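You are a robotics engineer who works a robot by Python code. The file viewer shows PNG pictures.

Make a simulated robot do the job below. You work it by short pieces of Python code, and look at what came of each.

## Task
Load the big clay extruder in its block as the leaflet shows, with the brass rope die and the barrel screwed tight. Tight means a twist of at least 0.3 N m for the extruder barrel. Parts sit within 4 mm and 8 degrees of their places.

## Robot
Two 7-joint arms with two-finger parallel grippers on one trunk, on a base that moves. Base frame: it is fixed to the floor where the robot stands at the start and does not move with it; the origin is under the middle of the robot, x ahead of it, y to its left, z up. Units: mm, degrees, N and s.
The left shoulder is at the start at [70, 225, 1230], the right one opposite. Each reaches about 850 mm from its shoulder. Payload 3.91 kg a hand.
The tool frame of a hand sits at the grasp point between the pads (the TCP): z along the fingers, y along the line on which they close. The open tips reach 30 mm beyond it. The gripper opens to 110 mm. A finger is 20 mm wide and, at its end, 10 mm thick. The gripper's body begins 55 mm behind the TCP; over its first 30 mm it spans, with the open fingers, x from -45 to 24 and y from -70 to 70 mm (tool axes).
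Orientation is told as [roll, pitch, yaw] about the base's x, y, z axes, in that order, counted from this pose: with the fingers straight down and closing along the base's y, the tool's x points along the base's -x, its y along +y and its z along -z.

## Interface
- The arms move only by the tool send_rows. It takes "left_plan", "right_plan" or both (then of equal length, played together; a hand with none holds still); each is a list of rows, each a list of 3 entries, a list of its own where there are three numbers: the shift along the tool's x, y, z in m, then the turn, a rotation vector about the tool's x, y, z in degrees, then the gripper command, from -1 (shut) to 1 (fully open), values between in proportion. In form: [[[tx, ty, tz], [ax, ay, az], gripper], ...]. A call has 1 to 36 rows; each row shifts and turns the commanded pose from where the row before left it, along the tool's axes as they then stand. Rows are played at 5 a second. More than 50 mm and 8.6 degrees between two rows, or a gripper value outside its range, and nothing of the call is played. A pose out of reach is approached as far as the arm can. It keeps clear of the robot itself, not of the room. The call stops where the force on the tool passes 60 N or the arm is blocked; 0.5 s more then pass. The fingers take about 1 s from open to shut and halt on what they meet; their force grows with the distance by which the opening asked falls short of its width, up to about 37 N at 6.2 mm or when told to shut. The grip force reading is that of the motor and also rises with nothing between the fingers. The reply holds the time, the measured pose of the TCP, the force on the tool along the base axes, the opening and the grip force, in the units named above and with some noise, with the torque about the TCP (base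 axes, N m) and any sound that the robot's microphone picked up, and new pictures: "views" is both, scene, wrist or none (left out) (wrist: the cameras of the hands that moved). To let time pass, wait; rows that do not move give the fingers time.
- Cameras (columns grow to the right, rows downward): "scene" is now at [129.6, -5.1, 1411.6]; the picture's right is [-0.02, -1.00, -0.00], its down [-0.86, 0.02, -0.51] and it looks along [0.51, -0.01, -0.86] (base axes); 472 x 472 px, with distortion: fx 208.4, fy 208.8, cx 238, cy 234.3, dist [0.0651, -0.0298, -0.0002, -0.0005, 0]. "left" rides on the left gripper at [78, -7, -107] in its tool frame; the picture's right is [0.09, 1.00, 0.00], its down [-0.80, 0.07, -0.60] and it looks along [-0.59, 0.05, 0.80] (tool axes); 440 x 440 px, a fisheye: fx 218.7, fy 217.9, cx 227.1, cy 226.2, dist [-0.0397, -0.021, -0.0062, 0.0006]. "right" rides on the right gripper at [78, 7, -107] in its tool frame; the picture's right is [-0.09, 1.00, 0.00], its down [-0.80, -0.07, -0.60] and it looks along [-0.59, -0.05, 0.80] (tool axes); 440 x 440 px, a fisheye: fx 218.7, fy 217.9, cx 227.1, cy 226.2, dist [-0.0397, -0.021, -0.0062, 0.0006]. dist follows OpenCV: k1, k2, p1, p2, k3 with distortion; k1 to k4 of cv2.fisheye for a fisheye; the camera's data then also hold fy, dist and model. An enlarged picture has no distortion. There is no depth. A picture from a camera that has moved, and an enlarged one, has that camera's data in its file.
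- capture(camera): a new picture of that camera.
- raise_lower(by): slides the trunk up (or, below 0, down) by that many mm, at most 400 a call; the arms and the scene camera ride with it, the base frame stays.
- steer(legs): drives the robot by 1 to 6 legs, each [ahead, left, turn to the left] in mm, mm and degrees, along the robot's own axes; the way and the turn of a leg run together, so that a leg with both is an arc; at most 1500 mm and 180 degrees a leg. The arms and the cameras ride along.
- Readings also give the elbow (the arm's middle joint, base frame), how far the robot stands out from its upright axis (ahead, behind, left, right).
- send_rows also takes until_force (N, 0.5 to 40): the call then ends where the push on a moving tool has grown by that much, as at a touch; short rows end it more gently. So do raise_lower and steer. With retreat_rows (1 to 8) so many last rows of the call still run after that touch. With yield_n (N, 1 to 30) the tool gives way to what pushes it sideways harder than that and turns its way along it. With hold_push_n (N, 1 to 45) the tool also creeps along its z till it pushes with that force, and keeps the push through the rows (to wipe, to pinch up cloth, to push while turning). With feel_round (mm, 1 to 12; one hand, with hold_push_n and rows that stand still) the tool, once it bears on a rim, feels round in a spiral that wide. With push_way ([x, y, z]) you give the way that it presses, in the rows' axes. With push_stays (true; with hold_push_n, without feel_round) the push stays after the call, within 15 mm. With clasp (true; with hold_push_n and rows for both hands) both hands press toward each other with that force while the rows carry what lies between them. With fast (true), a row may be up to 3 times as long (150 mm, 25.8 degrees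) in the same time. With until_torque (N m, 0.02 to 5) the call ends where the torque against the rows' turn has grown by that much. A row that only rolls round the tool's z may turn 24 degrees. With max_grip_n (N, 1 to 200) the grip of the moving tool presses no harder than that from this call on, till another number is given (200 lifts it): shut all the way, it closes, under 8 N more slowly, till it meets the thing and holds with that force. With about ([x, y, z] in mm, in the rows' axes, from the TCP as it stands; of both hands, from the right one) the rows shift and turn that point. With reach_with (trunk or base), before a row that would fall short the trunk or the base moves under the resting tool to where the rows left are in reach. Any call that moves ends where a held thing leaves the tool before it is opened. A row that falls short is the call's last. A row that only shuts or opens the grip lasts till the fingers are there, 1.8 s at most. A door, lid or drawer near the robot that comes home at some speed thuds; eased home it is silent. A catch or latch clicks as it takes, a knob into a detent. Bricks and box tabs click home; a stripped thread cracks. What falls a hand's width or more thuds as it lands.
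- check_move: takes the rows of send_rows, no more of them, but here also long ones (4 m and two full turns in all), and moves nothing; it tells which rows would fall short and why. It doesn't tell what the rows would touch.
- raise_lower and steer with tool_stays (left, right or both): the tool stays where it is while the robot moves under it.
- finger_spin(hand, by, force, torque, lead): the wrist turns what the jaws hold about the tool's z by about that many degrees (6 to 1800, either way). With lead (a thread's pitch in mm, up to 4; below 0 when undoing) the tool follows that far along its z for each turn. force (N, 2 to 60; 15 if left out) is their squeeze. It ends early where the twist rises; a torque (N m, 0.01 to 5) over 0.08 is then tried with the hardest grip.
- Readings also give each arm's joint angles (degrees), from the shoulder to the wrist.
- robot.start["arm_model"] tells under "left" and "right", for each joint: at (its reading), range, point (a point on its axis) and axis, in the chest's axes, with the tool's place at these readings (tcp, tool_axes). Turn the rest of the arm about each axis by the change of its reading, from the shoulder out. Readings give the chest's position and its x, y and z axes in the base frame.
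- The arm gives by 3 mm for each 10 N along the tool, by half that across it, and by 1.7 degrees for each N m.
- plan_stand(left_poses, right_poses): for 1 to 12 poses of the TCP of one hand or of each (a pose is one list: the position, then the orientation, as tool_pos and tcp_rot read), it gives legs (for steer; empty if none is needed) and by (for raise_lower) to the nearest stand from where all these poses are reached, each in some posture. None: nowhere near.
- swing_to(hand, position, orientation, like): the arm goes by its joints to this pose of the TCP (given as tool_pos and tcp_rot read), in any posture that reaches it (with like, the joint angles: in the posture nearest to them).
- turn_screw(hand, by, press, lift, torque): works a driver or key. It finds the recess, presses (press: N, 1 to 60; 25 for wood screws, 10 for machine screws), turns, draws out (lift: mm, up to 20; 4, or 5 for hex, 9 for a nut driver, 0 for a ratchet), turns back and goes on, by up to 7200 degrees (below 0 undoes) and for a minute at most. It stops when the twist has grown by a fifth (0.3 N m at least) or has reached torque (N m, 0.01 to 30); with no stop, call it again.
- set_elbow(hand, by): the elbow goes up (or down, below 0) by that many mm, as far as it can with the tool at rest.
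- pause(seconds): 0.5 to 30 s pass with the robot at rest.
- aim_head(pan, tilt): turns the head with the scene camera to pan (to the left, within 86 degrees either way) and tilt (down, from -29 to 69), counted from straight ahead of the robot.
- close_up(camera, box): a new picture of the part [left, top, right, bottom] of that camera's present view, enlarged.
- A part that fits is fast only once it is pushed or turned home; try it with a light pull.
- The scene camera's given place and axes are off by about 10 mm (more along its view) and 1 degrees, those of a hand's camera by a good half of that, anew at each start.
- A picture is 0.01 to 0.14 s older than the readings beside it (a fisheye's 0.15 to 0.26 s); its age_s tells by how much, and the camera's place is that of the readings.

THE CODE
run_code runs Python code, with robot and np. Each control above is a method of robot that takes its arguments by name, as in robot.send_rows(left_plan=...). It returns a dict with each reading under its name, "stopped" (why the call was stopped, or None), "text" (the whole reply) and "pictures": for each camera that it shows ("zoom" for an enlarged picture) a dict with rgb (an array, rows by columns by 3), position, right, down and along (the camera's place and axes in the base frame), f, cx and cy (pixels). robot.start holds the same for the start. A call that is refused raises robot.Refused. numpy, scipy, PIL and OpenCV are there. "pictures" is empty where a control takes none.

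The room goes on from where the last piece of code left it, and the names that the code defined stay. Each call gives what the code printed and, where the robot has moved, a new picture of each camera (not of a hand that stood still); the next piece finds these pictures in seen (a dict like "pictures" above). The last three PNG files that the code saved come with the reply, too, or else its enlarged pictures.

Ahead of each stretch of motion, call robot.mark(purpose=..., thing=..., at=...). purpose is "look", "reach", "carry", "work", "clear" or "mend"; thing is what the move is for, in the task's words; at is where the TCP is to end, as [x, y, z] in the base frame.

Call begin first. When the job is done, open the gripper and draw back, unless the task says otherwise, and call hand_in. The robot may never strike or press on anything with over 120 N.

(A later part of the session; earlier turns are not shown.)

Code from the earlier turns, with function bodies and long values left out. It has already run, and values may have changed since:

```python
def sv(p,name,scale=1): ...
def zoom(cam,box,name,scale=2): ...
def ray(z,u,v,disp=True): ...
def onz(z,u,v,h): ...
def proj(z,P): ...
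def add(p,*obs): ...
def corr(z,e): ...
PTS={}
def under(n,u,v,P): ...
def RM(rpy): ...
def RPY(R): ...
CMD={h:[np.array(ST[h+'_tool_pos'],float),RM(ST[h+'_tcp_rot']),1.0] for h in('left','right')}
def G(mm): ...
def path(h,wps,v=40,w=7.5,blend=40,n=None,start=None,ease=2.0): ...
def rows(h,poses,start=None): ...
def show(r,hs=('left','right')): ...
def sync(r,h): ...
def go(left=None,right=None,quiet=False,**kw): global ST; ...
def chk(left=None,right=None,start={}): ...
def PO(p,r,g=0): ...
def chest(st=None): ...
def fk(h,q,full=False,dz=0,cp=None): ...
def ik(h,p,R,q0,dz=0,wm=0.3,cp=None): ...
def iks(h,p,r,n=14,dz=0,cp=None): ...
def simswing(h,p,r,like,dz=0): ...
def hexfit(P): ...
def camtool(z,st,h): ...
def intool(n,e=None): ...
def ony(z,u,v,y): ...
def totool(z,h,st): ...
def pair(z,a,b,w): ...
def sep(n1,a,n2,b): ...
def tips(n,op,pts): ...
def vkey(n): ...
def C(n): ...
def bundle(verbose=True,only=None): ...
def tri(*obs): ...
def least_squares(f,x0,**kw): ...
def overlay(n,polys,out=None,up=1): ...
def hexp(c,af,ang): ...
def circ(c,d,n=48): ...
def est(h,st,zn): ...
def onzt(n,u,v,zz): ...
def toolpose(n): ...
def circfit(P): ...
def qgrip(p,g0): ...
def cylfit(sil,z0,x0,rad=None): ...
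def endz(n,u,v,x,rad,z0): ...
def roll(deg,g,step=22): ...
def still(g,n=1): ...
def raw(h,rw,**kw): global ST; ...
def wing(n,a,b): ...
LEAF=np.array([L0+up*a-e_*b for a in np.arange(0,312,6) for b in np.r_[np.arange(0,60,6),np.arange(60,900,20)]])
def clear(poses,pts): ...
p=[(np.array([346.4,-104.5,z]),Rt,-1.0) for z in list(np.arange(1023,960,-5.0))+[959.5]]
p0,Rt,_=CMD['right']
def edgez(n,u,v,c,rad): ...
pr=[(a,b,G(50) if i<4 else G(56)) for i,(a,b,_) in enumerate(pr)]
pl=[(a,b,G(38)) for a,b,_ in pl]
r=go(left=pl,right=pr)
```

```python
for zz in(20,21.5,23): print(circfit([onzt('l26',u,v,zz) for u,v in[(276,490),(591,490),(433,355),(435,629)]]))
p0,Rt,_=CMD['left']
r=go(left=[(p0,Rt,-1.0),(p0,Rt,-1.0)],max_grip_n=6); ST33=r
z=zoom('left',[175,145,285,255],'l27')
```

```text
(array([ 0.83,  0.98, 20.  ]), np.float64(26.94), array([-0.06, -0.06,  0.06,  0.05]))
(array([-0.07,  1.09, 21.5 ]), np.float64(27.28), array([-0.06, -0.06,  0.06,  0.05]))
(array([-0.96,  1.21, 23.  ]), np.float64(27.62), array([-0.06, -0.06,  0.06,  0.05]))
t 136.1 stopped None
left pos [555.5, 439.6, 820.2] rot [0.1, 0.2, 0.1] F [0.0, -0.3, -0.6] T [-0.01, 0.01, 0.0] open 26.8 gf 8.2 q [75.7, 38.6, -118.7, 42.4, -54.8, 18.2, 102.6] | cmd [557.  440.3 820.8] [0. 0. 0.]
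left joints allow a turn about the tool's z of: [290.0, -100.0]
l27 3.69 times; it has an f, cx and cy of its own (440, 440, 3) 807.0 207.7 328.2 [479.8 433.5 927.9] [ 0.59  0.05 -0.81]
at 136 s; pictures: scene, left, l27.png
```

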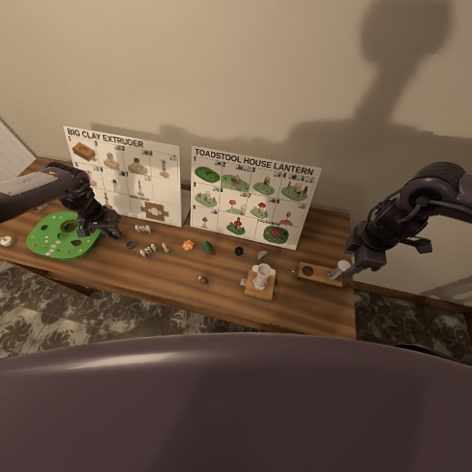

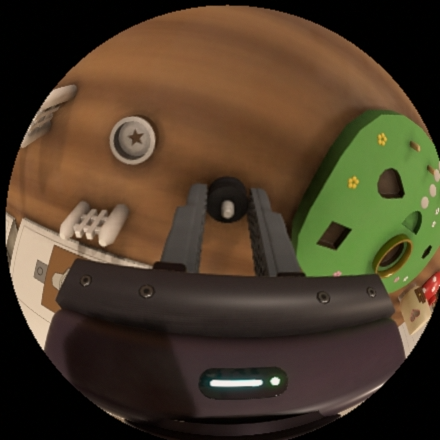

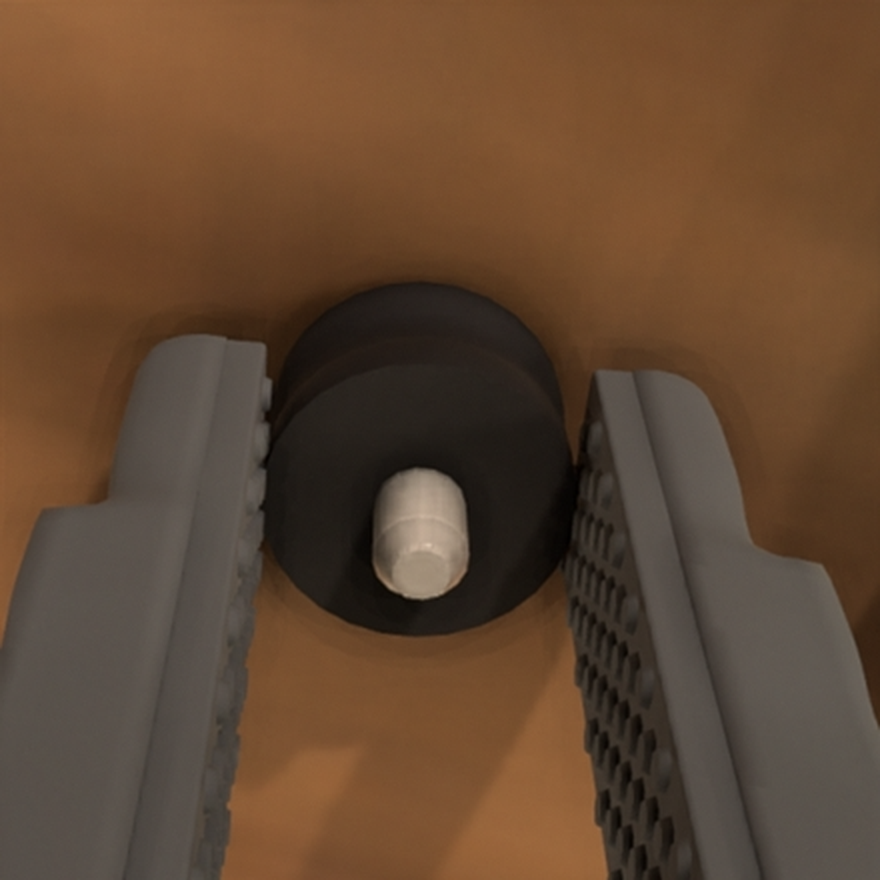

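```python
CMD['left'][0]=np.array([557.0,440.0,820.6]);CMD['left'][1]=RM([0.1,0.1,0.05])
p=path('left',[([553,434,885],None,None),([490,270,960],[0,0,-15],None),([362,-62,1000],[0,0,-48],None),([347.3,-95.7,980],[0,0,-50],None)],v=42,blend=40,ease=3)
print(len(p),clear(p,LEAF))
c=robot.check_move(left_plan=rows('left',p+[(np.array([347.3,-95.7,954]),p[-1][1],-1)])); print(c['text'])
if 'every row' in c['text']:
    robot.mark(purpose="carry",thing="piston",at=[347,-96,955])
    r=go(left=p); ST34=r
    zoom('left',[175,125,285,235],'l28'); zoom('scene',[240,245,288,300],'s22'); print(est('left',r,'l28'))
```

```text
19 (92.2, 0, 0)
every row is in reach
t 141.0 stopped None
left pos [346.4, -95.9, 980.6] rot [-0.1, 0.3, -50.0] F [0.2, -0.2, -0.3] T [-0.02, -0.03, -0.02] open 26.8 gf 8.6 q [100.1, -6.0, -109.2, 97.6, -68.7, 7.3, 143.3] | cmd [347.3 -95.7 980. ] [  0.   0. -50.]
left joints allow a turn about the tool's z of: [150.0, -30.0]
l28 3.56 times; it has an f, cx and cy of its own (440, 440, 3) 778.9 207.6 407.5 [ 292.7  -41.1 1086.3] [ 0.42 -0.42 -0.81]
s22 8.64 times; it has an f, cx and cy of its own (472, 472, 3) 1800.5 11.9 -91.7 [ 130.2   -5.  1483.1] [ 0.51 -0.01 -0.86]
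(array([347.76, -96.35, 979.07]), array([346.4, -95.9, 980.6]), array([ -0.1 ,   0.16, -50.12]), array([ -0.1,   0.3, -50. ]))
at 141 s; pictures: scene, left, l28.png, s22.png
```

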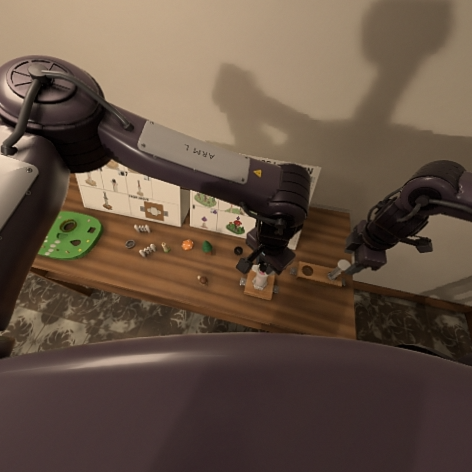

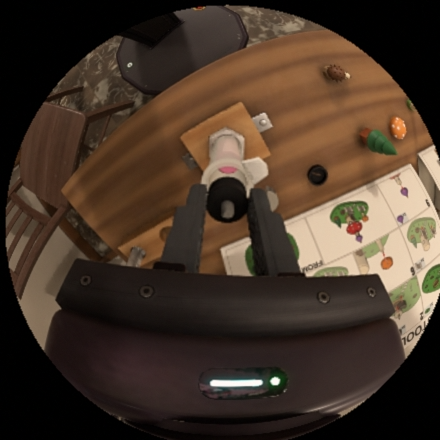

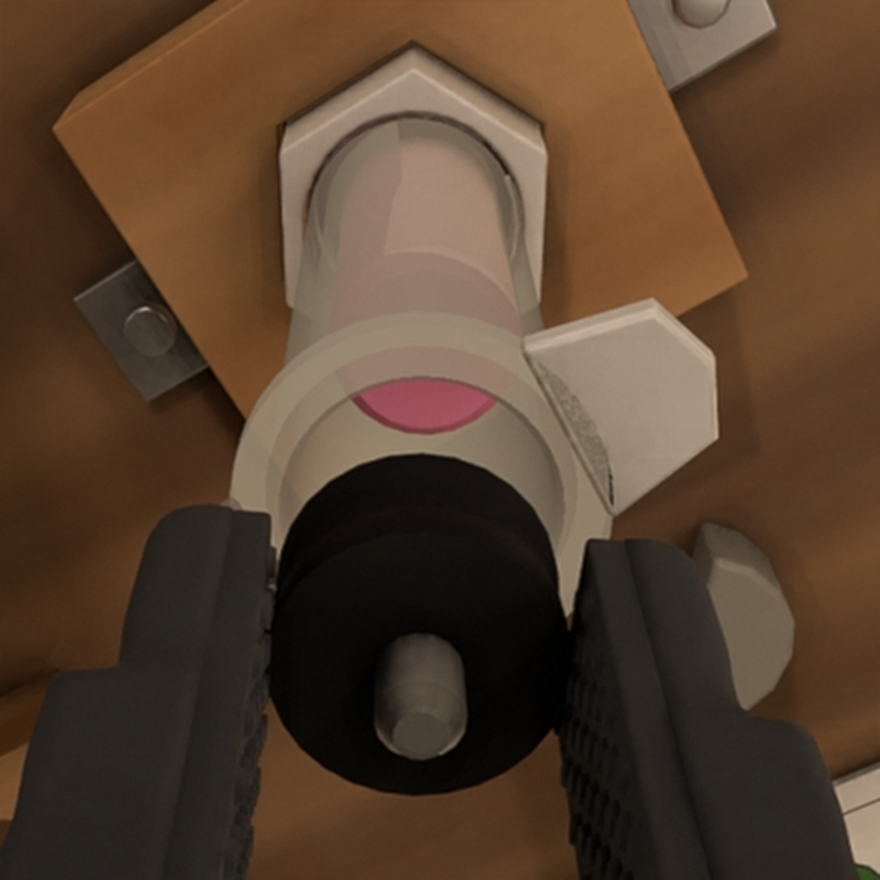

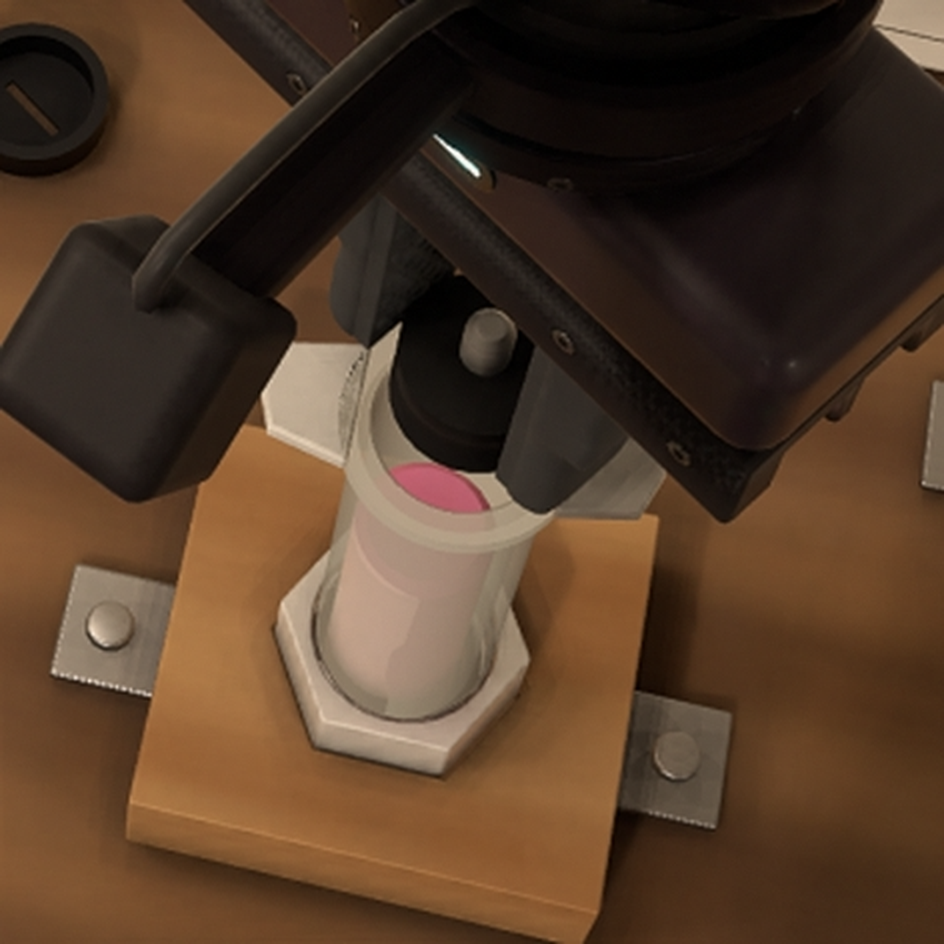

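```python
for zz in(55,56.5,58): print('bore',circfit([onzt('l28',u,v,zz) for u,v in[(279,505),(425,377),(563,505),(320,420),(520,415)]]),'flange',circfit([onzt('l28',u,v,zz+4) for u,v in[(231,490),(420,311),(280,372),(510,338)]]))
print('piston top',circfit([onzt('l28',u,v,21.5) for u,v in[(270,655),(568,655),(418,795),(420,531)]]))
print('piston bottom',circfit([onzt('l28',u,v,39) for u,v in[(281,560),(557,570),(420,454)]]))
for p_,u,v in [('bNR',53,129),('bFL',747,274),('tabNR',75,299),('tabFR',148,402)]: add(p_,('l28',u,v))
bundle(verbose=False); print(toolpose('l28')[0],RPY(toolpose('l28')[1]))
print(circfit([onz(C('l28'),u,v,923.5) for u,v in[(279,505),(425,377),(563,505),(320,420),(520,415)]]))
```

```text
bore (array([-1.75,  0.64, 55.  ]), np.float64(30.4), array([ 0.07,  0.13, -0.01, -0.15, -0.05])) flange (array([-1.42,  0.09, 59.  ]), np.float64(40.22), array([ 0.08,  0.23, -0.19, -0.12]))
bore (array([-2.46,  0.73, 56.5 ]), np.float64(30.69), array([ 0.07,  0.13, -0.01, -0.15, -0.05])) flange (array([-2.12,  0.17, 60.5 ]), np.float64(40.6), array([ 0.08,  0.23, -0.19, -0.12]))
bore (array([-3.18,  0.81, 58.  ]), np.float64(30.99), array([ 0.07,  0.14, -0.01, -0.15, -0.05])) flange (array([-2.81,  0.25, 62.  ]), np.float64(40.98), array([ 0.08,  0.23, -0.19, -0.12]))
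piston top (array([-0.88, -0.06, 21.5 ]), np.float64(27.13), array([-0.19, -0.19,  0.16,  0.21]))
piston bottom (array([-1.53,  0.13, 39.  ]), np.float64(27.47), array([-0.,  0., -0.]))
[346.92 -95.78 979.44] [ -0.11   0.23 -50.16]
(array([348.6, -96.9, 923.5]), np.float64(30.58), array([ 0.07,  0.13, -0.01, -0.15, -0.04]))
at 141 s; pictures: none, as the robot has not moved
```

```python
CMD['left'][0]=np.array([347.0,-95.9,979.8]); CMD['left'][1]=RM([-0.1,0.2,-50.1]); Rt=CMD['left'][1]
p1=CMD['left'][0]+Rt@np.array([-0.6,0.4,0])
p=[(np.array([p1[0],p1[1],z]),Rt,-1.0) for z in (976,971.5,967.5,965,963,961,959,957,955.5)]
r=go(left=p,until_force=3); ST35=r
zoom('left',[175,135,285,245],'l29'); print(est('left',r,'l29'))
```

```text
t 143.1 stopped None
left pos [345.5, -96.1, 954.8] rot [-0.1, 0.3, -50.0] F [-0.5, -0.5, -0.4] T [0.01, -0.02, -0.05] open 26.8 gf 7.9 q [97.2, -7.0, -111.6, 95.9, -67.0, 4.9, 142.5] | cmd [347.7 -96.1 955.5] [ -0.1   0.2 -50.1]
left joints allow a turn about the tool's z of: [130.0, -30.0]
l29 3.63 times; it has an f, cx and cy of its own (440, 440, 3) 793.6 207.4 368.2 [ 290.7  -40.1 1064. ] [ 0.42 -0.42 -0.81]
(array([345.65, -95.21, 956.64]), array([345.5, -96.1, 954.8]), array([ -0.13,   0.25, -50.07]), array([ -0.1,   0.3, -50. ]))
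at 143 s; pictures: scene, left, l29.png
```

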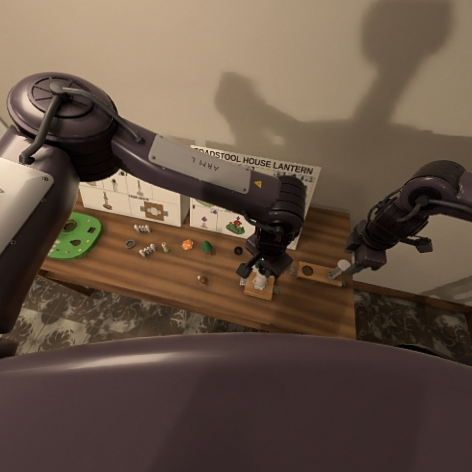

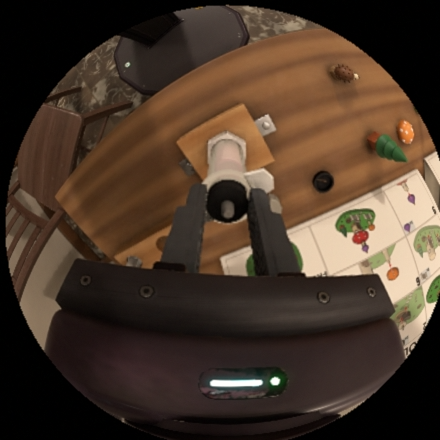

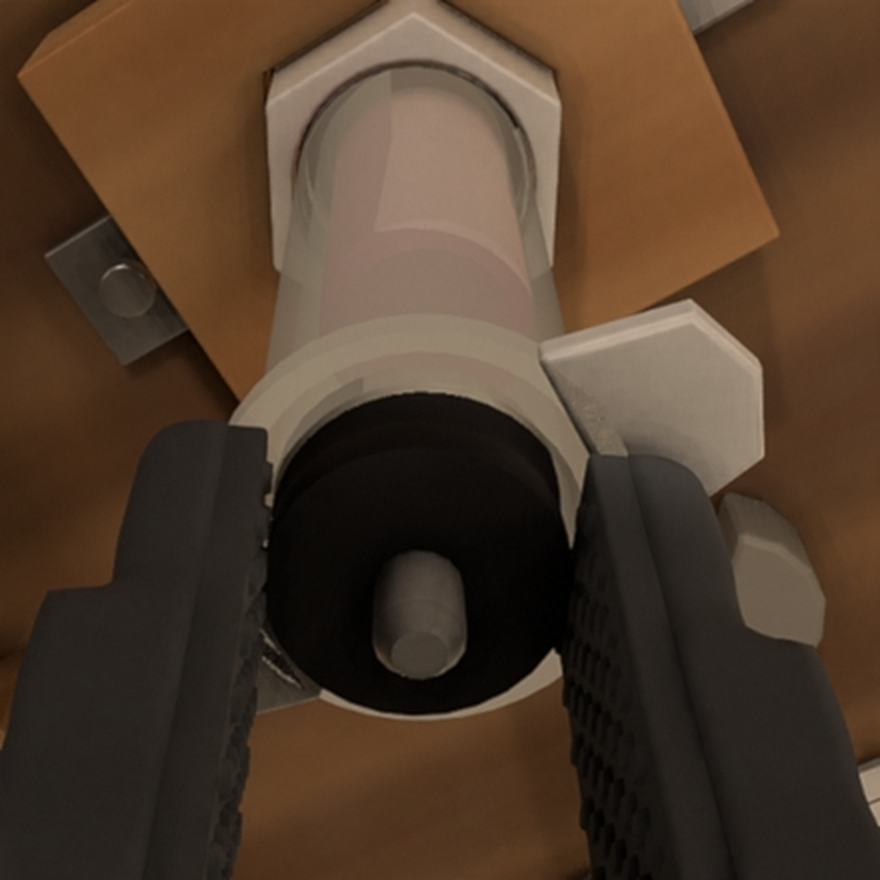

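```python
robot.mark(purpose="clear",thing="piston",at=[350,-85,1000])
p0,Rt,_=CMD['left']
r=go(left=[(p0,Rt,G(44)),(p0,Rt,G(44))]); ST36=r
z=zoom('left',[175,125,285,235],'l30'); z=zoom('scene',[240,245,288,300],'s23')
```

```text
t 144.1 stopped None
left pos [345.3, -96.2, 955.1] rot [0.3, 0.1, -49.9] F [-0.8, -0.4, 0.0] T [0.0, -0.01, 0.02] open 43.6 gf 0.1 q [97.4, -7.1, -111.6, 96.1, -67.1, 4.5, 142.8] | cmd [347.7 -96.1 955.5] [ -0.1   0.2 -50.1]
left joints allow a turn about the tool's z of: [130.0, -30.0]
l30 3.56 times; it has an f, cx and cy of its own (440, 440, 3) 778.9 207.6 407.5 [ 290.1  -41.3 1062.8] [ 0.42 -0.42 -0.8 ]
s23 8.64 times; it has an f, cx and cy of its own (472, 472, 3) 1800.5 11.9 -91.7 [ 130.2   -5.  1483.1] [ 0.51 -0.01 -0.86]
at 144 s; pictures: scene, left, l30.png, s23.png
```

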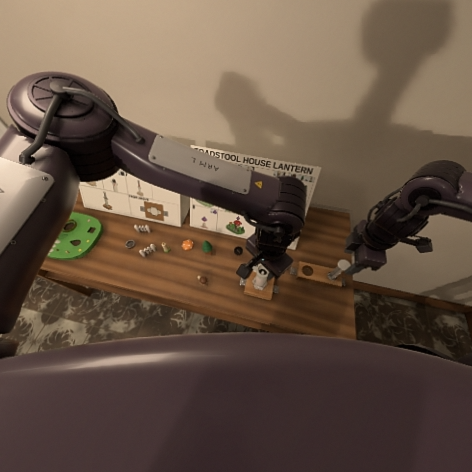

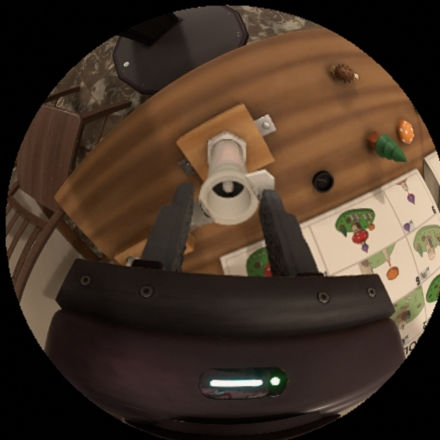

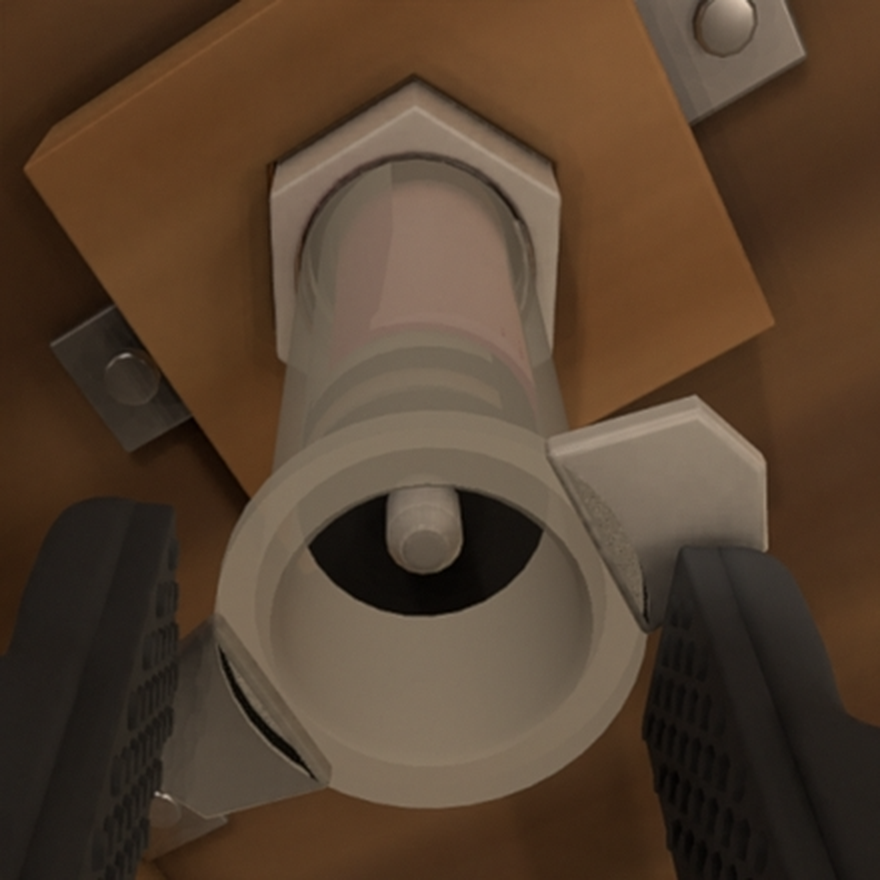

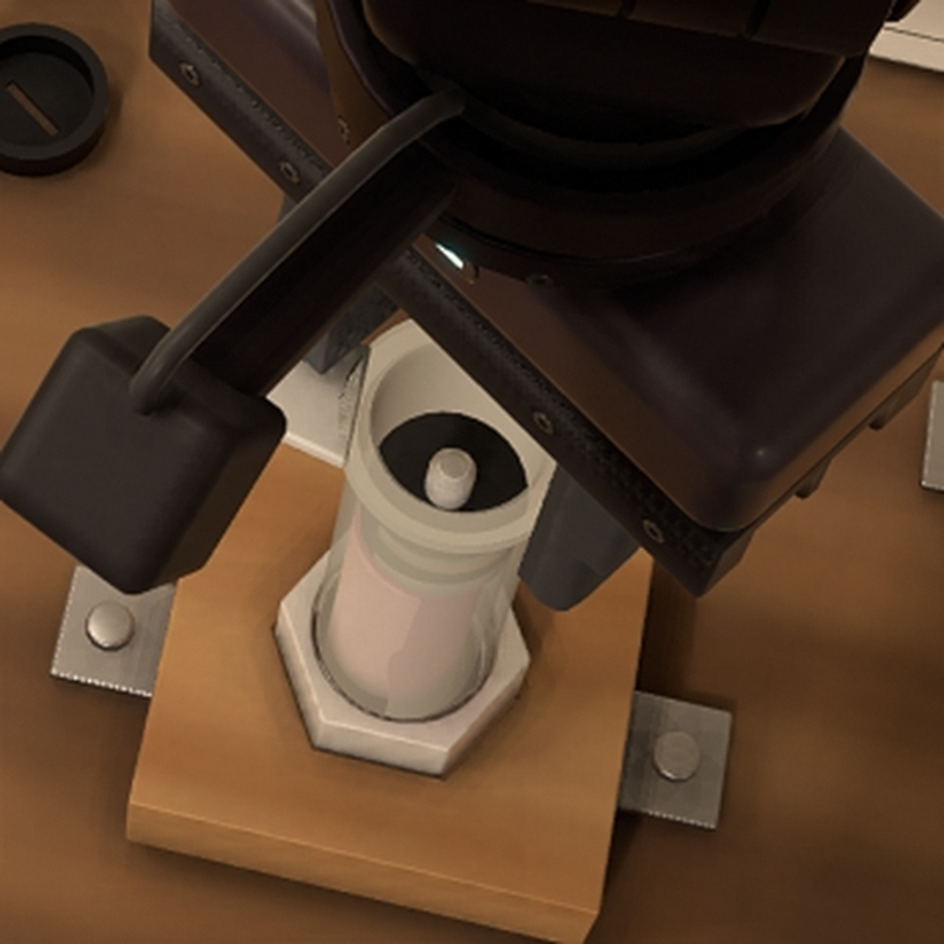

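```python
print('stud',tri(('l30',425,547),('s23',453,466)),edgez('l30',425,547,[347.8,-96.3],2.0))
for p_,u,v in [('sFR',240,139),('sNR',566,108),('sNL',580,775),('sFL',346,791)]: add(p_,('r43',u,v))
bundle(verbose=False); tp,tR=toolpose('r43'); print(tp,RPY(tR))
cr=circfit([onz(C('r43'),u,v,903.2) for u,v in[(267,505),(550,503),(410,640),(408,376)]]); print(cr,PTS['rod'])
print(circfit([onz(C('r43'),u,v,810) for u,v in[(335,300),(502,295),(413,212)]]))
a,b=onz(C('r43'),412,222,815),onz(C('r43'),407,360,880); print(a,b)
```

```text
stud (array([346.6, -95.9, 910.3]), [0.5, 0.5]) [905.0, 912.8]
[ 364.19 -337.96  957.14] [-0.23 -0.08 75.  ]
(array([ 365.73, -338.68,  903.2 ]), np.float64(35.63), array([ 0.06,  0.06, -0.05, -0.06])) [ 364.67 -339.95  903.86]
(array([ 365.12, -339.7 ,  810.  ]), np.float64(30.87), array([ 0., -0., -0.]))
[ 360.98 -353.96  815.  ] [ 361.96 -350.48  880.  ]
at 144 s; pictures: none, as the robot has not moved
```

```python
robot.mark(purpose="reach",thing="plunger rod",at=[365,-339,911])
CMD['left'][0]=np.array([346.0,-96.0,955.3])
pl=path('left',[([350,-88,995],None,None),([440,135,1040],[0,0,-8],None)],v=38,blend=30,ease=2.5)
CMD['right'][0]=np.array([364.3,-338.6,957.5]);CMD['right'][1]=RM([-0.25,-0.1,74.9])
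pr=path('right',[([365.2,-339.3,935],[0,0,75],None),([365.2,-339.3,911],None,None)],v=8,blend=4,n=len(pl))
pr=[(a,b,G(48)) for a,b,_ in pr]
r=go(left=pl,right=pr); ST37=r
zoom('right',[165,130,290,260],'r44'); print(est('right',r,'r44'))
```

```text
t 147.4 stopped None
left pos [442.6, 135.2, 1041.8] rot [0.0, -0.1, -8.2] F [0.7, 0.1, -0.2] T [0.01, 0.01, -0.02] open 43.6 gf 0.0 q [112.0, 34.9, -115.6, 111.1, -71.7, 12.1, 156.0] | cmd [ 440.  135. 1040.] [ 0.  0. -8.]
right pos [366.0, -340.7, 910.5] rot [0.0, -0.3, 75.1] F [-0.6, 1.0, 0.7] T [0.02, 0.04, -0.02] open 48.8 gf 0.0 q [97.6, 74.6, -124.4, 115.5, -64.0, -9.5, 53.1] | cmd [ 365.2 -339.3  911. ] [ 0.  0. 75.]
left joints allow a turn about the tool's z of: [340.0, -20.0]
right joints allow a turn about the tool's z of: [120.0, -220.0]
r44 3.06 times; it has an f, cx and cy of its own (440, 440, 3) 670.3 218.5 331.6 [ 338.7 -414.8 1018.1] [ 0.21  0.56 -0.8 ]
(array([ 366.09, -340.91,  911.46]), array([ 366. , -340.7,  910.5]), array([-0.1 , -0.25, 74.9 ]), array([-0. , -0.3, 75.1]))
at 147 s; pictures: scene, right, left, r44.png
```

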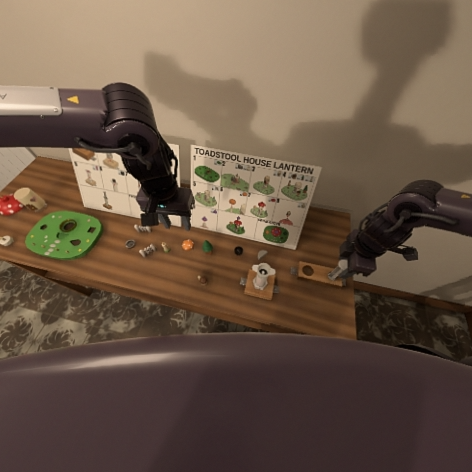

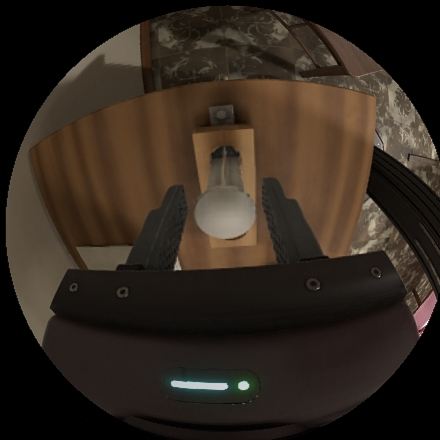

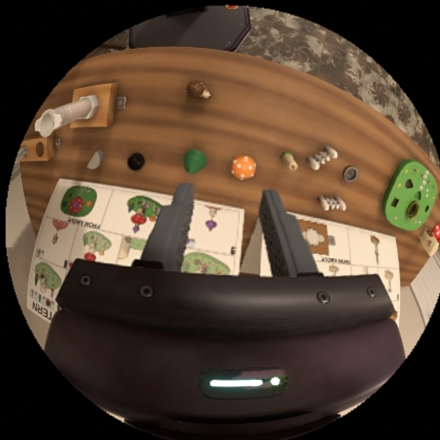

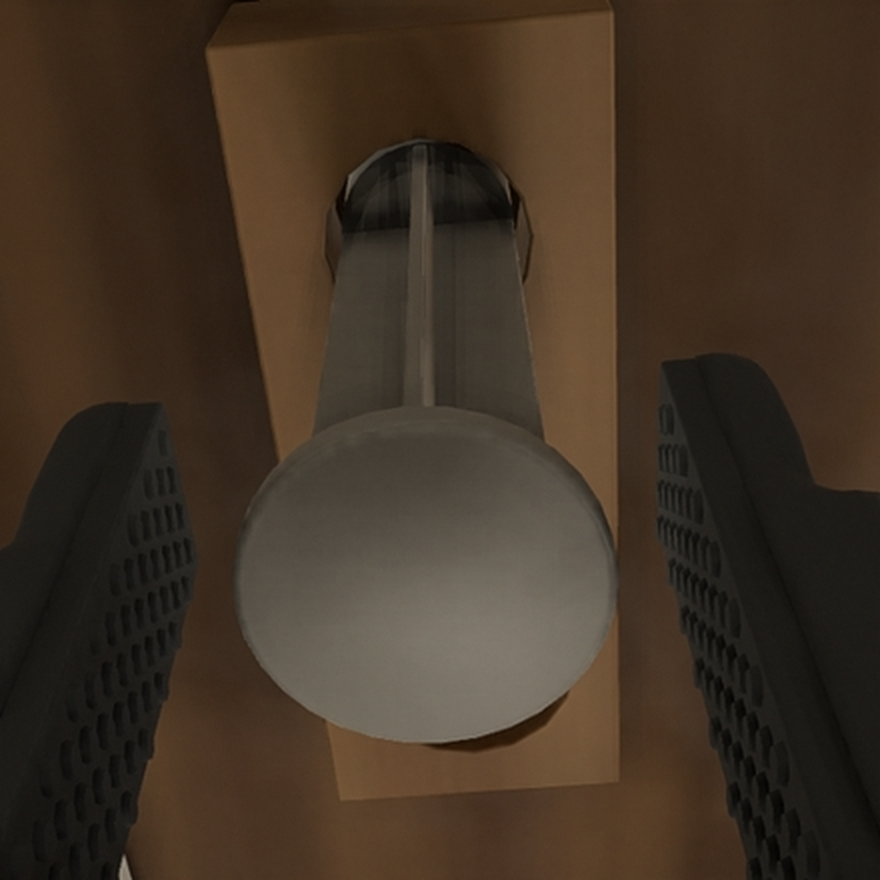

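```python
for zz in(7,8.5,10): print(circfit([onzt('r44',u,v,zz) for u,v in[(238,582),(614,582),(428,742),(426,420)]]))
c_=circfit([onzt('r44',u,v,8) for u,v in[(238,582),(614,582),(428,742),(426,420)]])[0]
p0,Rt,_=CMD['right']; p1=p0+Rt@np.array([c_[0],c_[1],0])*0.8; print(p1)
r=go(right=[(p1,Rt,G(44)),(p1,Rt,-1.0),(p1,Rt,-1.0)],max_grip_n=7); ST38=r
z=zoom('right',[165,130,290,260],'r45')
```

```text
(array([-1.49,  0.74,  7.  ]), np.float64(35.11), array([-0.16, -0.16,  0.15,  0.17]))
(array([-2.46,  0.65,  8.5 ]), np.float64(35.62), array([-0.16, -0.16,  0.15,  0.17]))
(array([-3.44,  0.56, 10.  ]), np.float64(36.12), array([-0.16, -0.17,  0.15,  0.18]))
[ 365.12 -337.51  911.  ]
t 149.5 stopped None
right pos [366.7, -338.7, 912.7] rot [0.1, 0.0, 75.1] F [0.2, -0.2, -0.6] T [-0.03, 0.02, -0.01] open 35.4 gf 5.4 q [97.5, 73.8, -124.2, 115.4, -64.4, -9.4, 53.9] | cmd [ 365.1 -337.5  911. ] [ 0.  0. 75.]
right joints allow a turn about the tool's z of: [120.0, -230.0]
r45 3.06 times; it has an f, cx and cy of its own (440, 440, 3) 670.3 218.5 331.6 [ 338.5 -412.5 1018.7] [ 0.2   0.56 -0.8 ]
at 150 s; pictures: scene, right, r45.png
```

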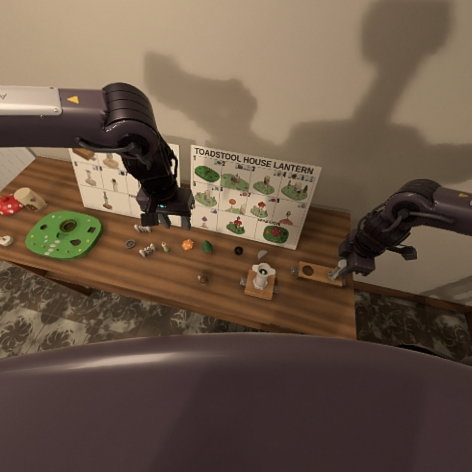

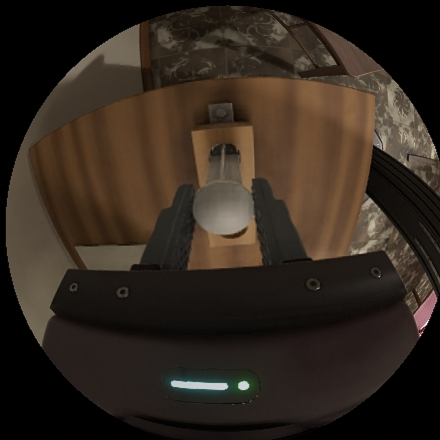

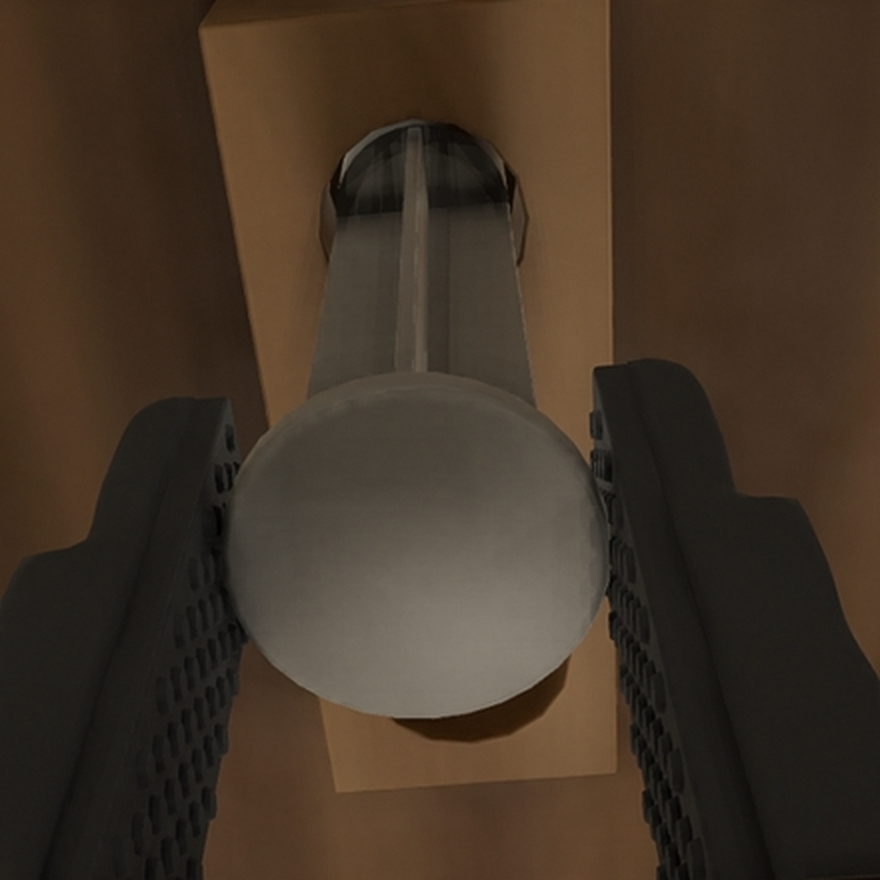

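```python
p0=np.array([365.8,-338.3,911.6]); CMD['right'][0]=p0; CMD['right'][1]=RM([0.05,0,75])
p=path('right',[(p0+[0,0,48],None,None)],v=14,ease=2)[:-1]
p+=path('right',[([363,-310,1000],None,None),([352,-170,1082],None,None),([347.6,-96.2,1080],None,None),([347.6,-96.2,1064],None,None)],v=26,blend=25,ease=2.5,start=p[-1])
print(len(p),[x[0].round(0).tolist() for x in p])
c=robot.check_move(right_plan=rows('right',p)); print(c['text'])
if 'every row' in c['text']:
    robot.mark(purpose="carry",thing="plunger rod",at=[348,-96,1022])
    r=go(right=p,max_grip_n=12); ST39=r
    zoom('left',[30,100,70,150],'l31'); zoom('right',[185,110,265,190],'r46'); zoom('scene',[240,235,294,300],'s24'); print(est('right',r,'r46'))
```

```text
20 [[366.0, -338.0, 915.0], [366.0, -338.0, 924.0], [366.0, -338.0, 936.0], [366.0, -338.0, 948.0], [366.0, -338.0, 957.0], [366.0, -336.0, 961.0], [365.0, -328.0, 973.0], [363.0, -314.0, 991.0], [362.0, -297.0, 1007.0], [360.0, -276.0, 1020.0], [359.0, -255.0, 1032.0], [357.0, -234.0, 1044.0], [355.0, -213.0, 1057.0], [354.0, -192.0, 1069.0], [352.0, -170.0, 1078.0], [351.0, -147.0, 1081.0], [349.0, -123.0, 1081.0], [348.0, -100.0, 1079.0], [348.0, -96.0, 1069.0], [348.0, -96.0, 1064.0]]
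every row is in reach
t 154.6 stopped None
right pos [350.0, -98.5, 1062.5] rot [0.2, 0.0, 75.1] F [0.1, -0.3, 0.4] T [-0.04, 0.02, -0.02] open 34.9 gf 10.2 q [117.5, 32.5, -112.2, 129.3, -70.3, 13.5, 109.7] | cmd [ 347.6  -96.2 1064. ] [ 0.1  0.  75. ]
right joints allow a turn about the tool's z of: [60.0, -290.0]
l31 1.21 times; it has an f, cx and cy of its own (440, 440, 3) 264.3 566.7 566.7 [ 364.1  142.  1148.2] [ 0.59 -0.03 -0.8 ]
r46 4.55 times; it has an f, cx and cy of its own (440, 440, 3) 994.0 230.9 606.8 [ 321.7 -170.7 1170.6] [ 0.2   0.56 -0.8 ]
s24 7.31 times; it has an f, cx and cy of its own (472, 472, 3) 1523.5 24.7 -5.0 [ 130.9   -1.5 1483. ] [ 0.5  -0.01 -0.86]
(array([ 348.39,  -97.3 , 1063.45]), array([ 350. ,  -98.5, 1062.5]), array([ 0.15,  0.1 , 74.96]), array([ 0.2,  0. , 75.1]))
at 155 s; pictures: scene, right, l31.png, r46.png, s24.png
```

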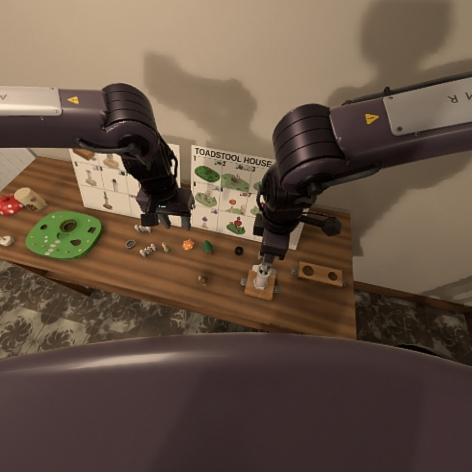

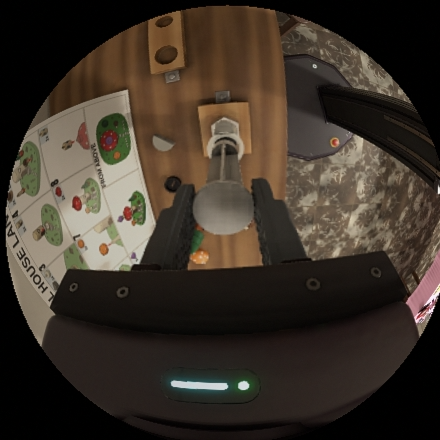

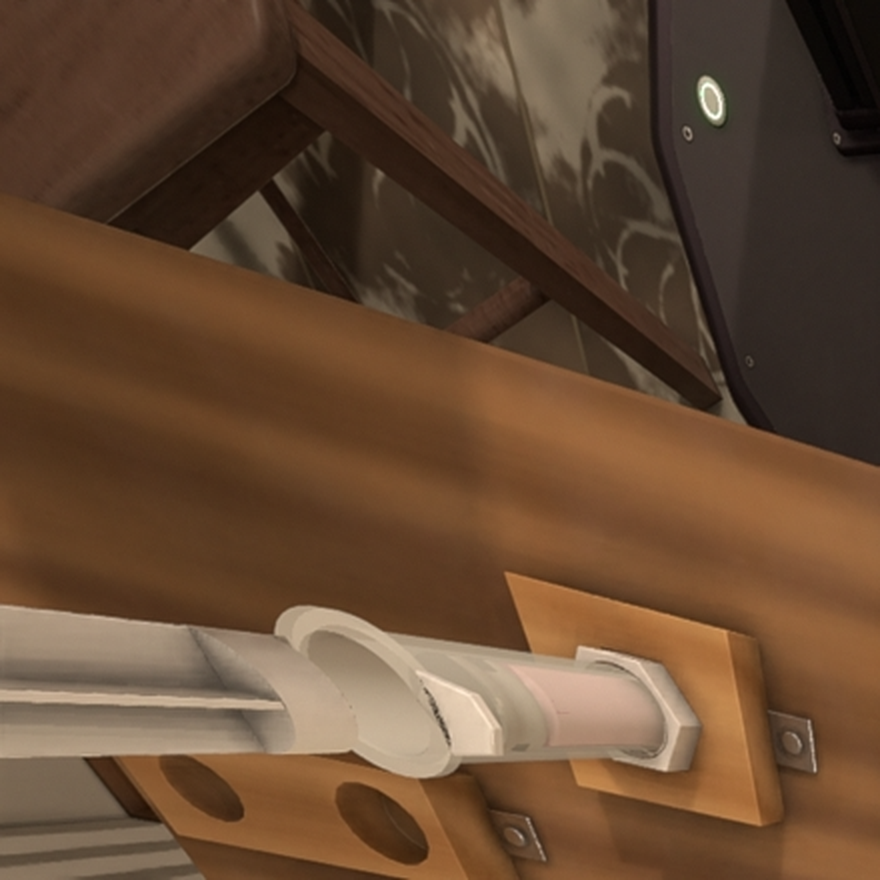

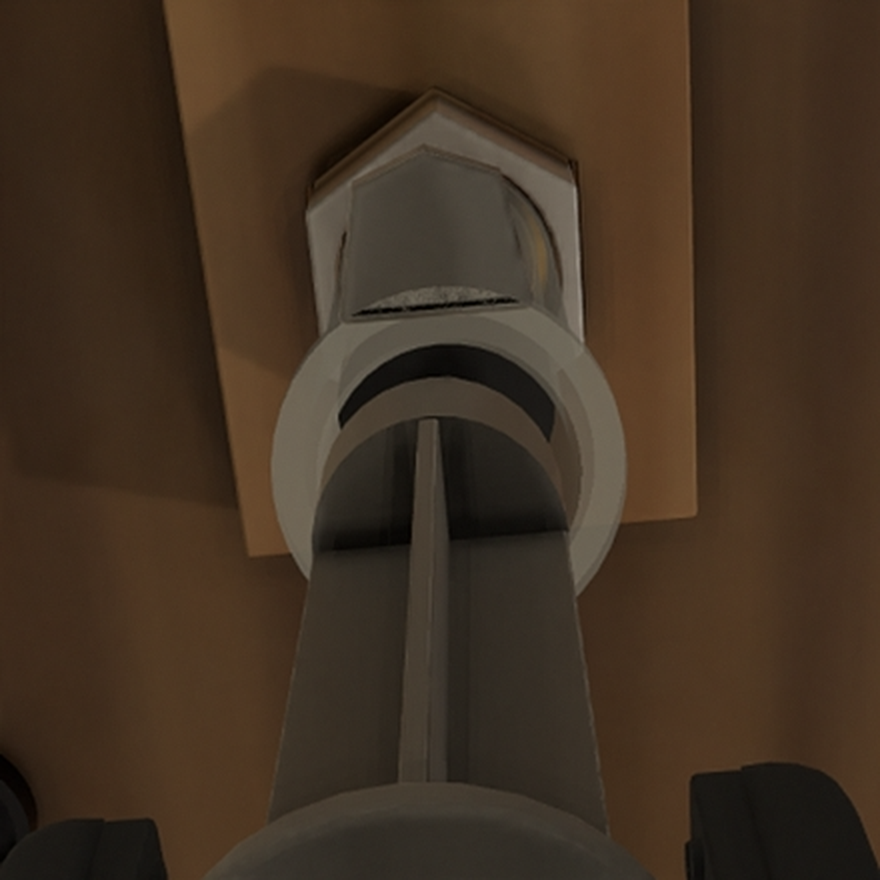

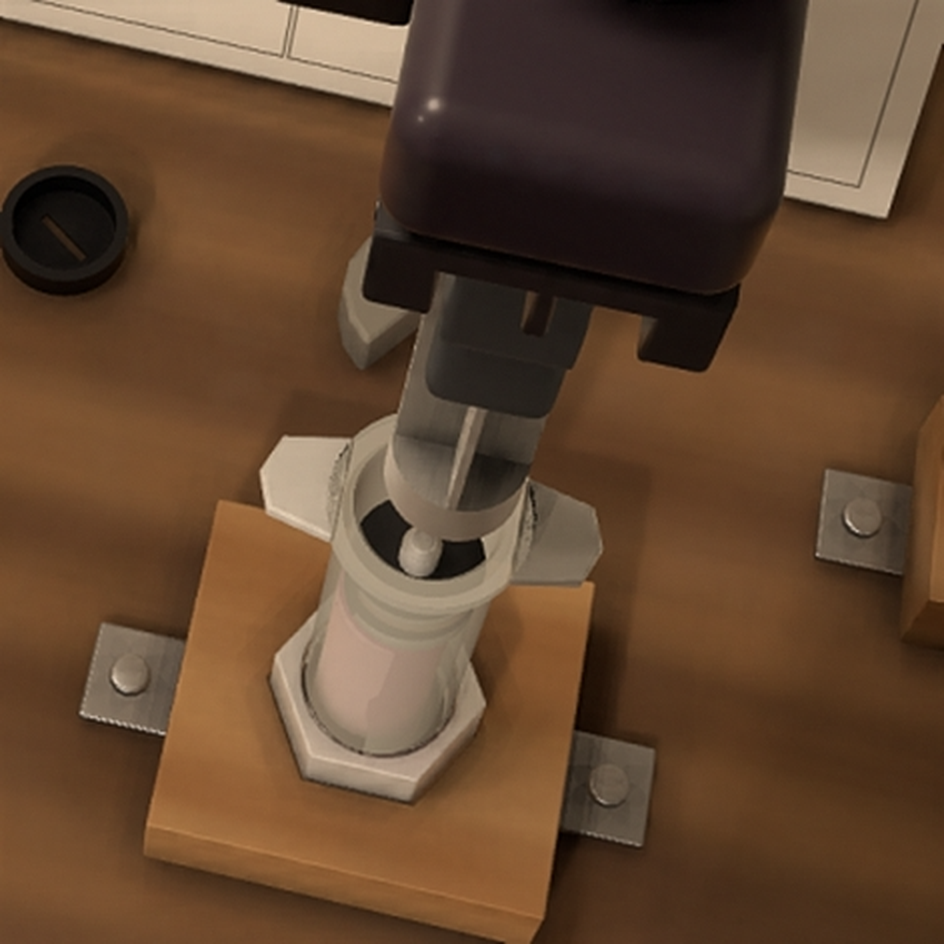

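```python
for p_,u,v in [('bFL',247,557),('bNL',697,516),('hR',434,87)]: add(p_,('r46',u,v))
for p_,u,v in [('bFL',217,501),('bNL',146,824),('bNR',544,917),('bFR',594,584)]: add(p_,('s24',u,v))
for p_,u,v in [('bNR',505,572),('bNL',726,630),('bFL',761,826),('bFR',579,785)]: add(p_,('l31',u,v))
bundle(verbose=False); print(toolpose('r46')[0])
print('mouth r',circfit([onz(C('r46'),u,v,923.5) for u,v in[(318,475),(580,470),(447,343)]]))
print('mouth l',circfit([onz(C('l31'),u,v,923.5) for u,v in[(303,645),(322,627),(441,745),(420,759),(395,668)]]))
print('wings s',(onz(C('s24'),260,474,924)+onz(C('s24'),603,545,924))/2)
x,res=cylfit([('r46',315,530),('r46',567,515),('s24',385,465),('s24',531,478),('l31',240,632),('l31',320,753),('r46',272,815),('r46',608,830),('l31',10,606),('l31',10,758),('s24',420,320),('s24',548,420)],945,[348,-96,0,0,13.5]); print(x,res)
print([edgez(n,u,v,x[:2],x[4]) for n,u,v in[('r46',447,376),('s24',450,541),('l31',357,735)]])
print('stud',tri(('l30',425,547),('s24',421,545)))
```

```text
[ 348.79  -96.43 1063.38]
mouth r (array([347.89, -95.04, 923.5 ]), np.float64(30.52), array([ 0., -0., -0.]))
mouth l (array([348.  , -97.28, 923.5 ]), np.float64(32.16), array([-0.07,  0.52,  0.92, -0.61, -0.83]))
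wings s [347.42 -96.12 924.  ]
[347.76 -99.05   0.27   1.46  13.04] [-0.61  0.33  0.42  0.57 -0.11  0.4  -0.63 -0.35 -0.45  0.34 -0.17  0.26
  0.01  0.03 -0.  ]
[[834.8, 944.8], [877.2, 939.4], [924.6, 940.6]]
stud (array([345.7, -95.4, 911.6]), [0.9, 0.9])
at 155 s; pictures: none, as the robot has not moved
```

```python
print('s',circfit([onz(C('s24'),u,v,941) for u,v in[(384,482),(450,541),(524,497)]]))
print('r',circfit([onz(C('r46'),u,v,941) for u,v in[(322,470),(447,376),(557,460)]]))
pol=[(circ([347.5,-96.1,923.5],30),'lime'),(circ([347.8,-98.8,941],27),'cyan'),(circ([347.8,-98.6,956],27),'yellow')]
overlay('s24',pol);overlay('r46',pol,up=1.5);overlay('l31',pol)
```

```text
s (array([347.89, -98.9 , 941.  ]), np.float64(27.44), array([ 0., -0., -0.]))
r (array([347.84, -97.78, 941.  ]), np.float64(26.65), array([ 0., -0., -0.]))
at 155 s; pictures: s24o.png, r46o.png, l31o.png
```

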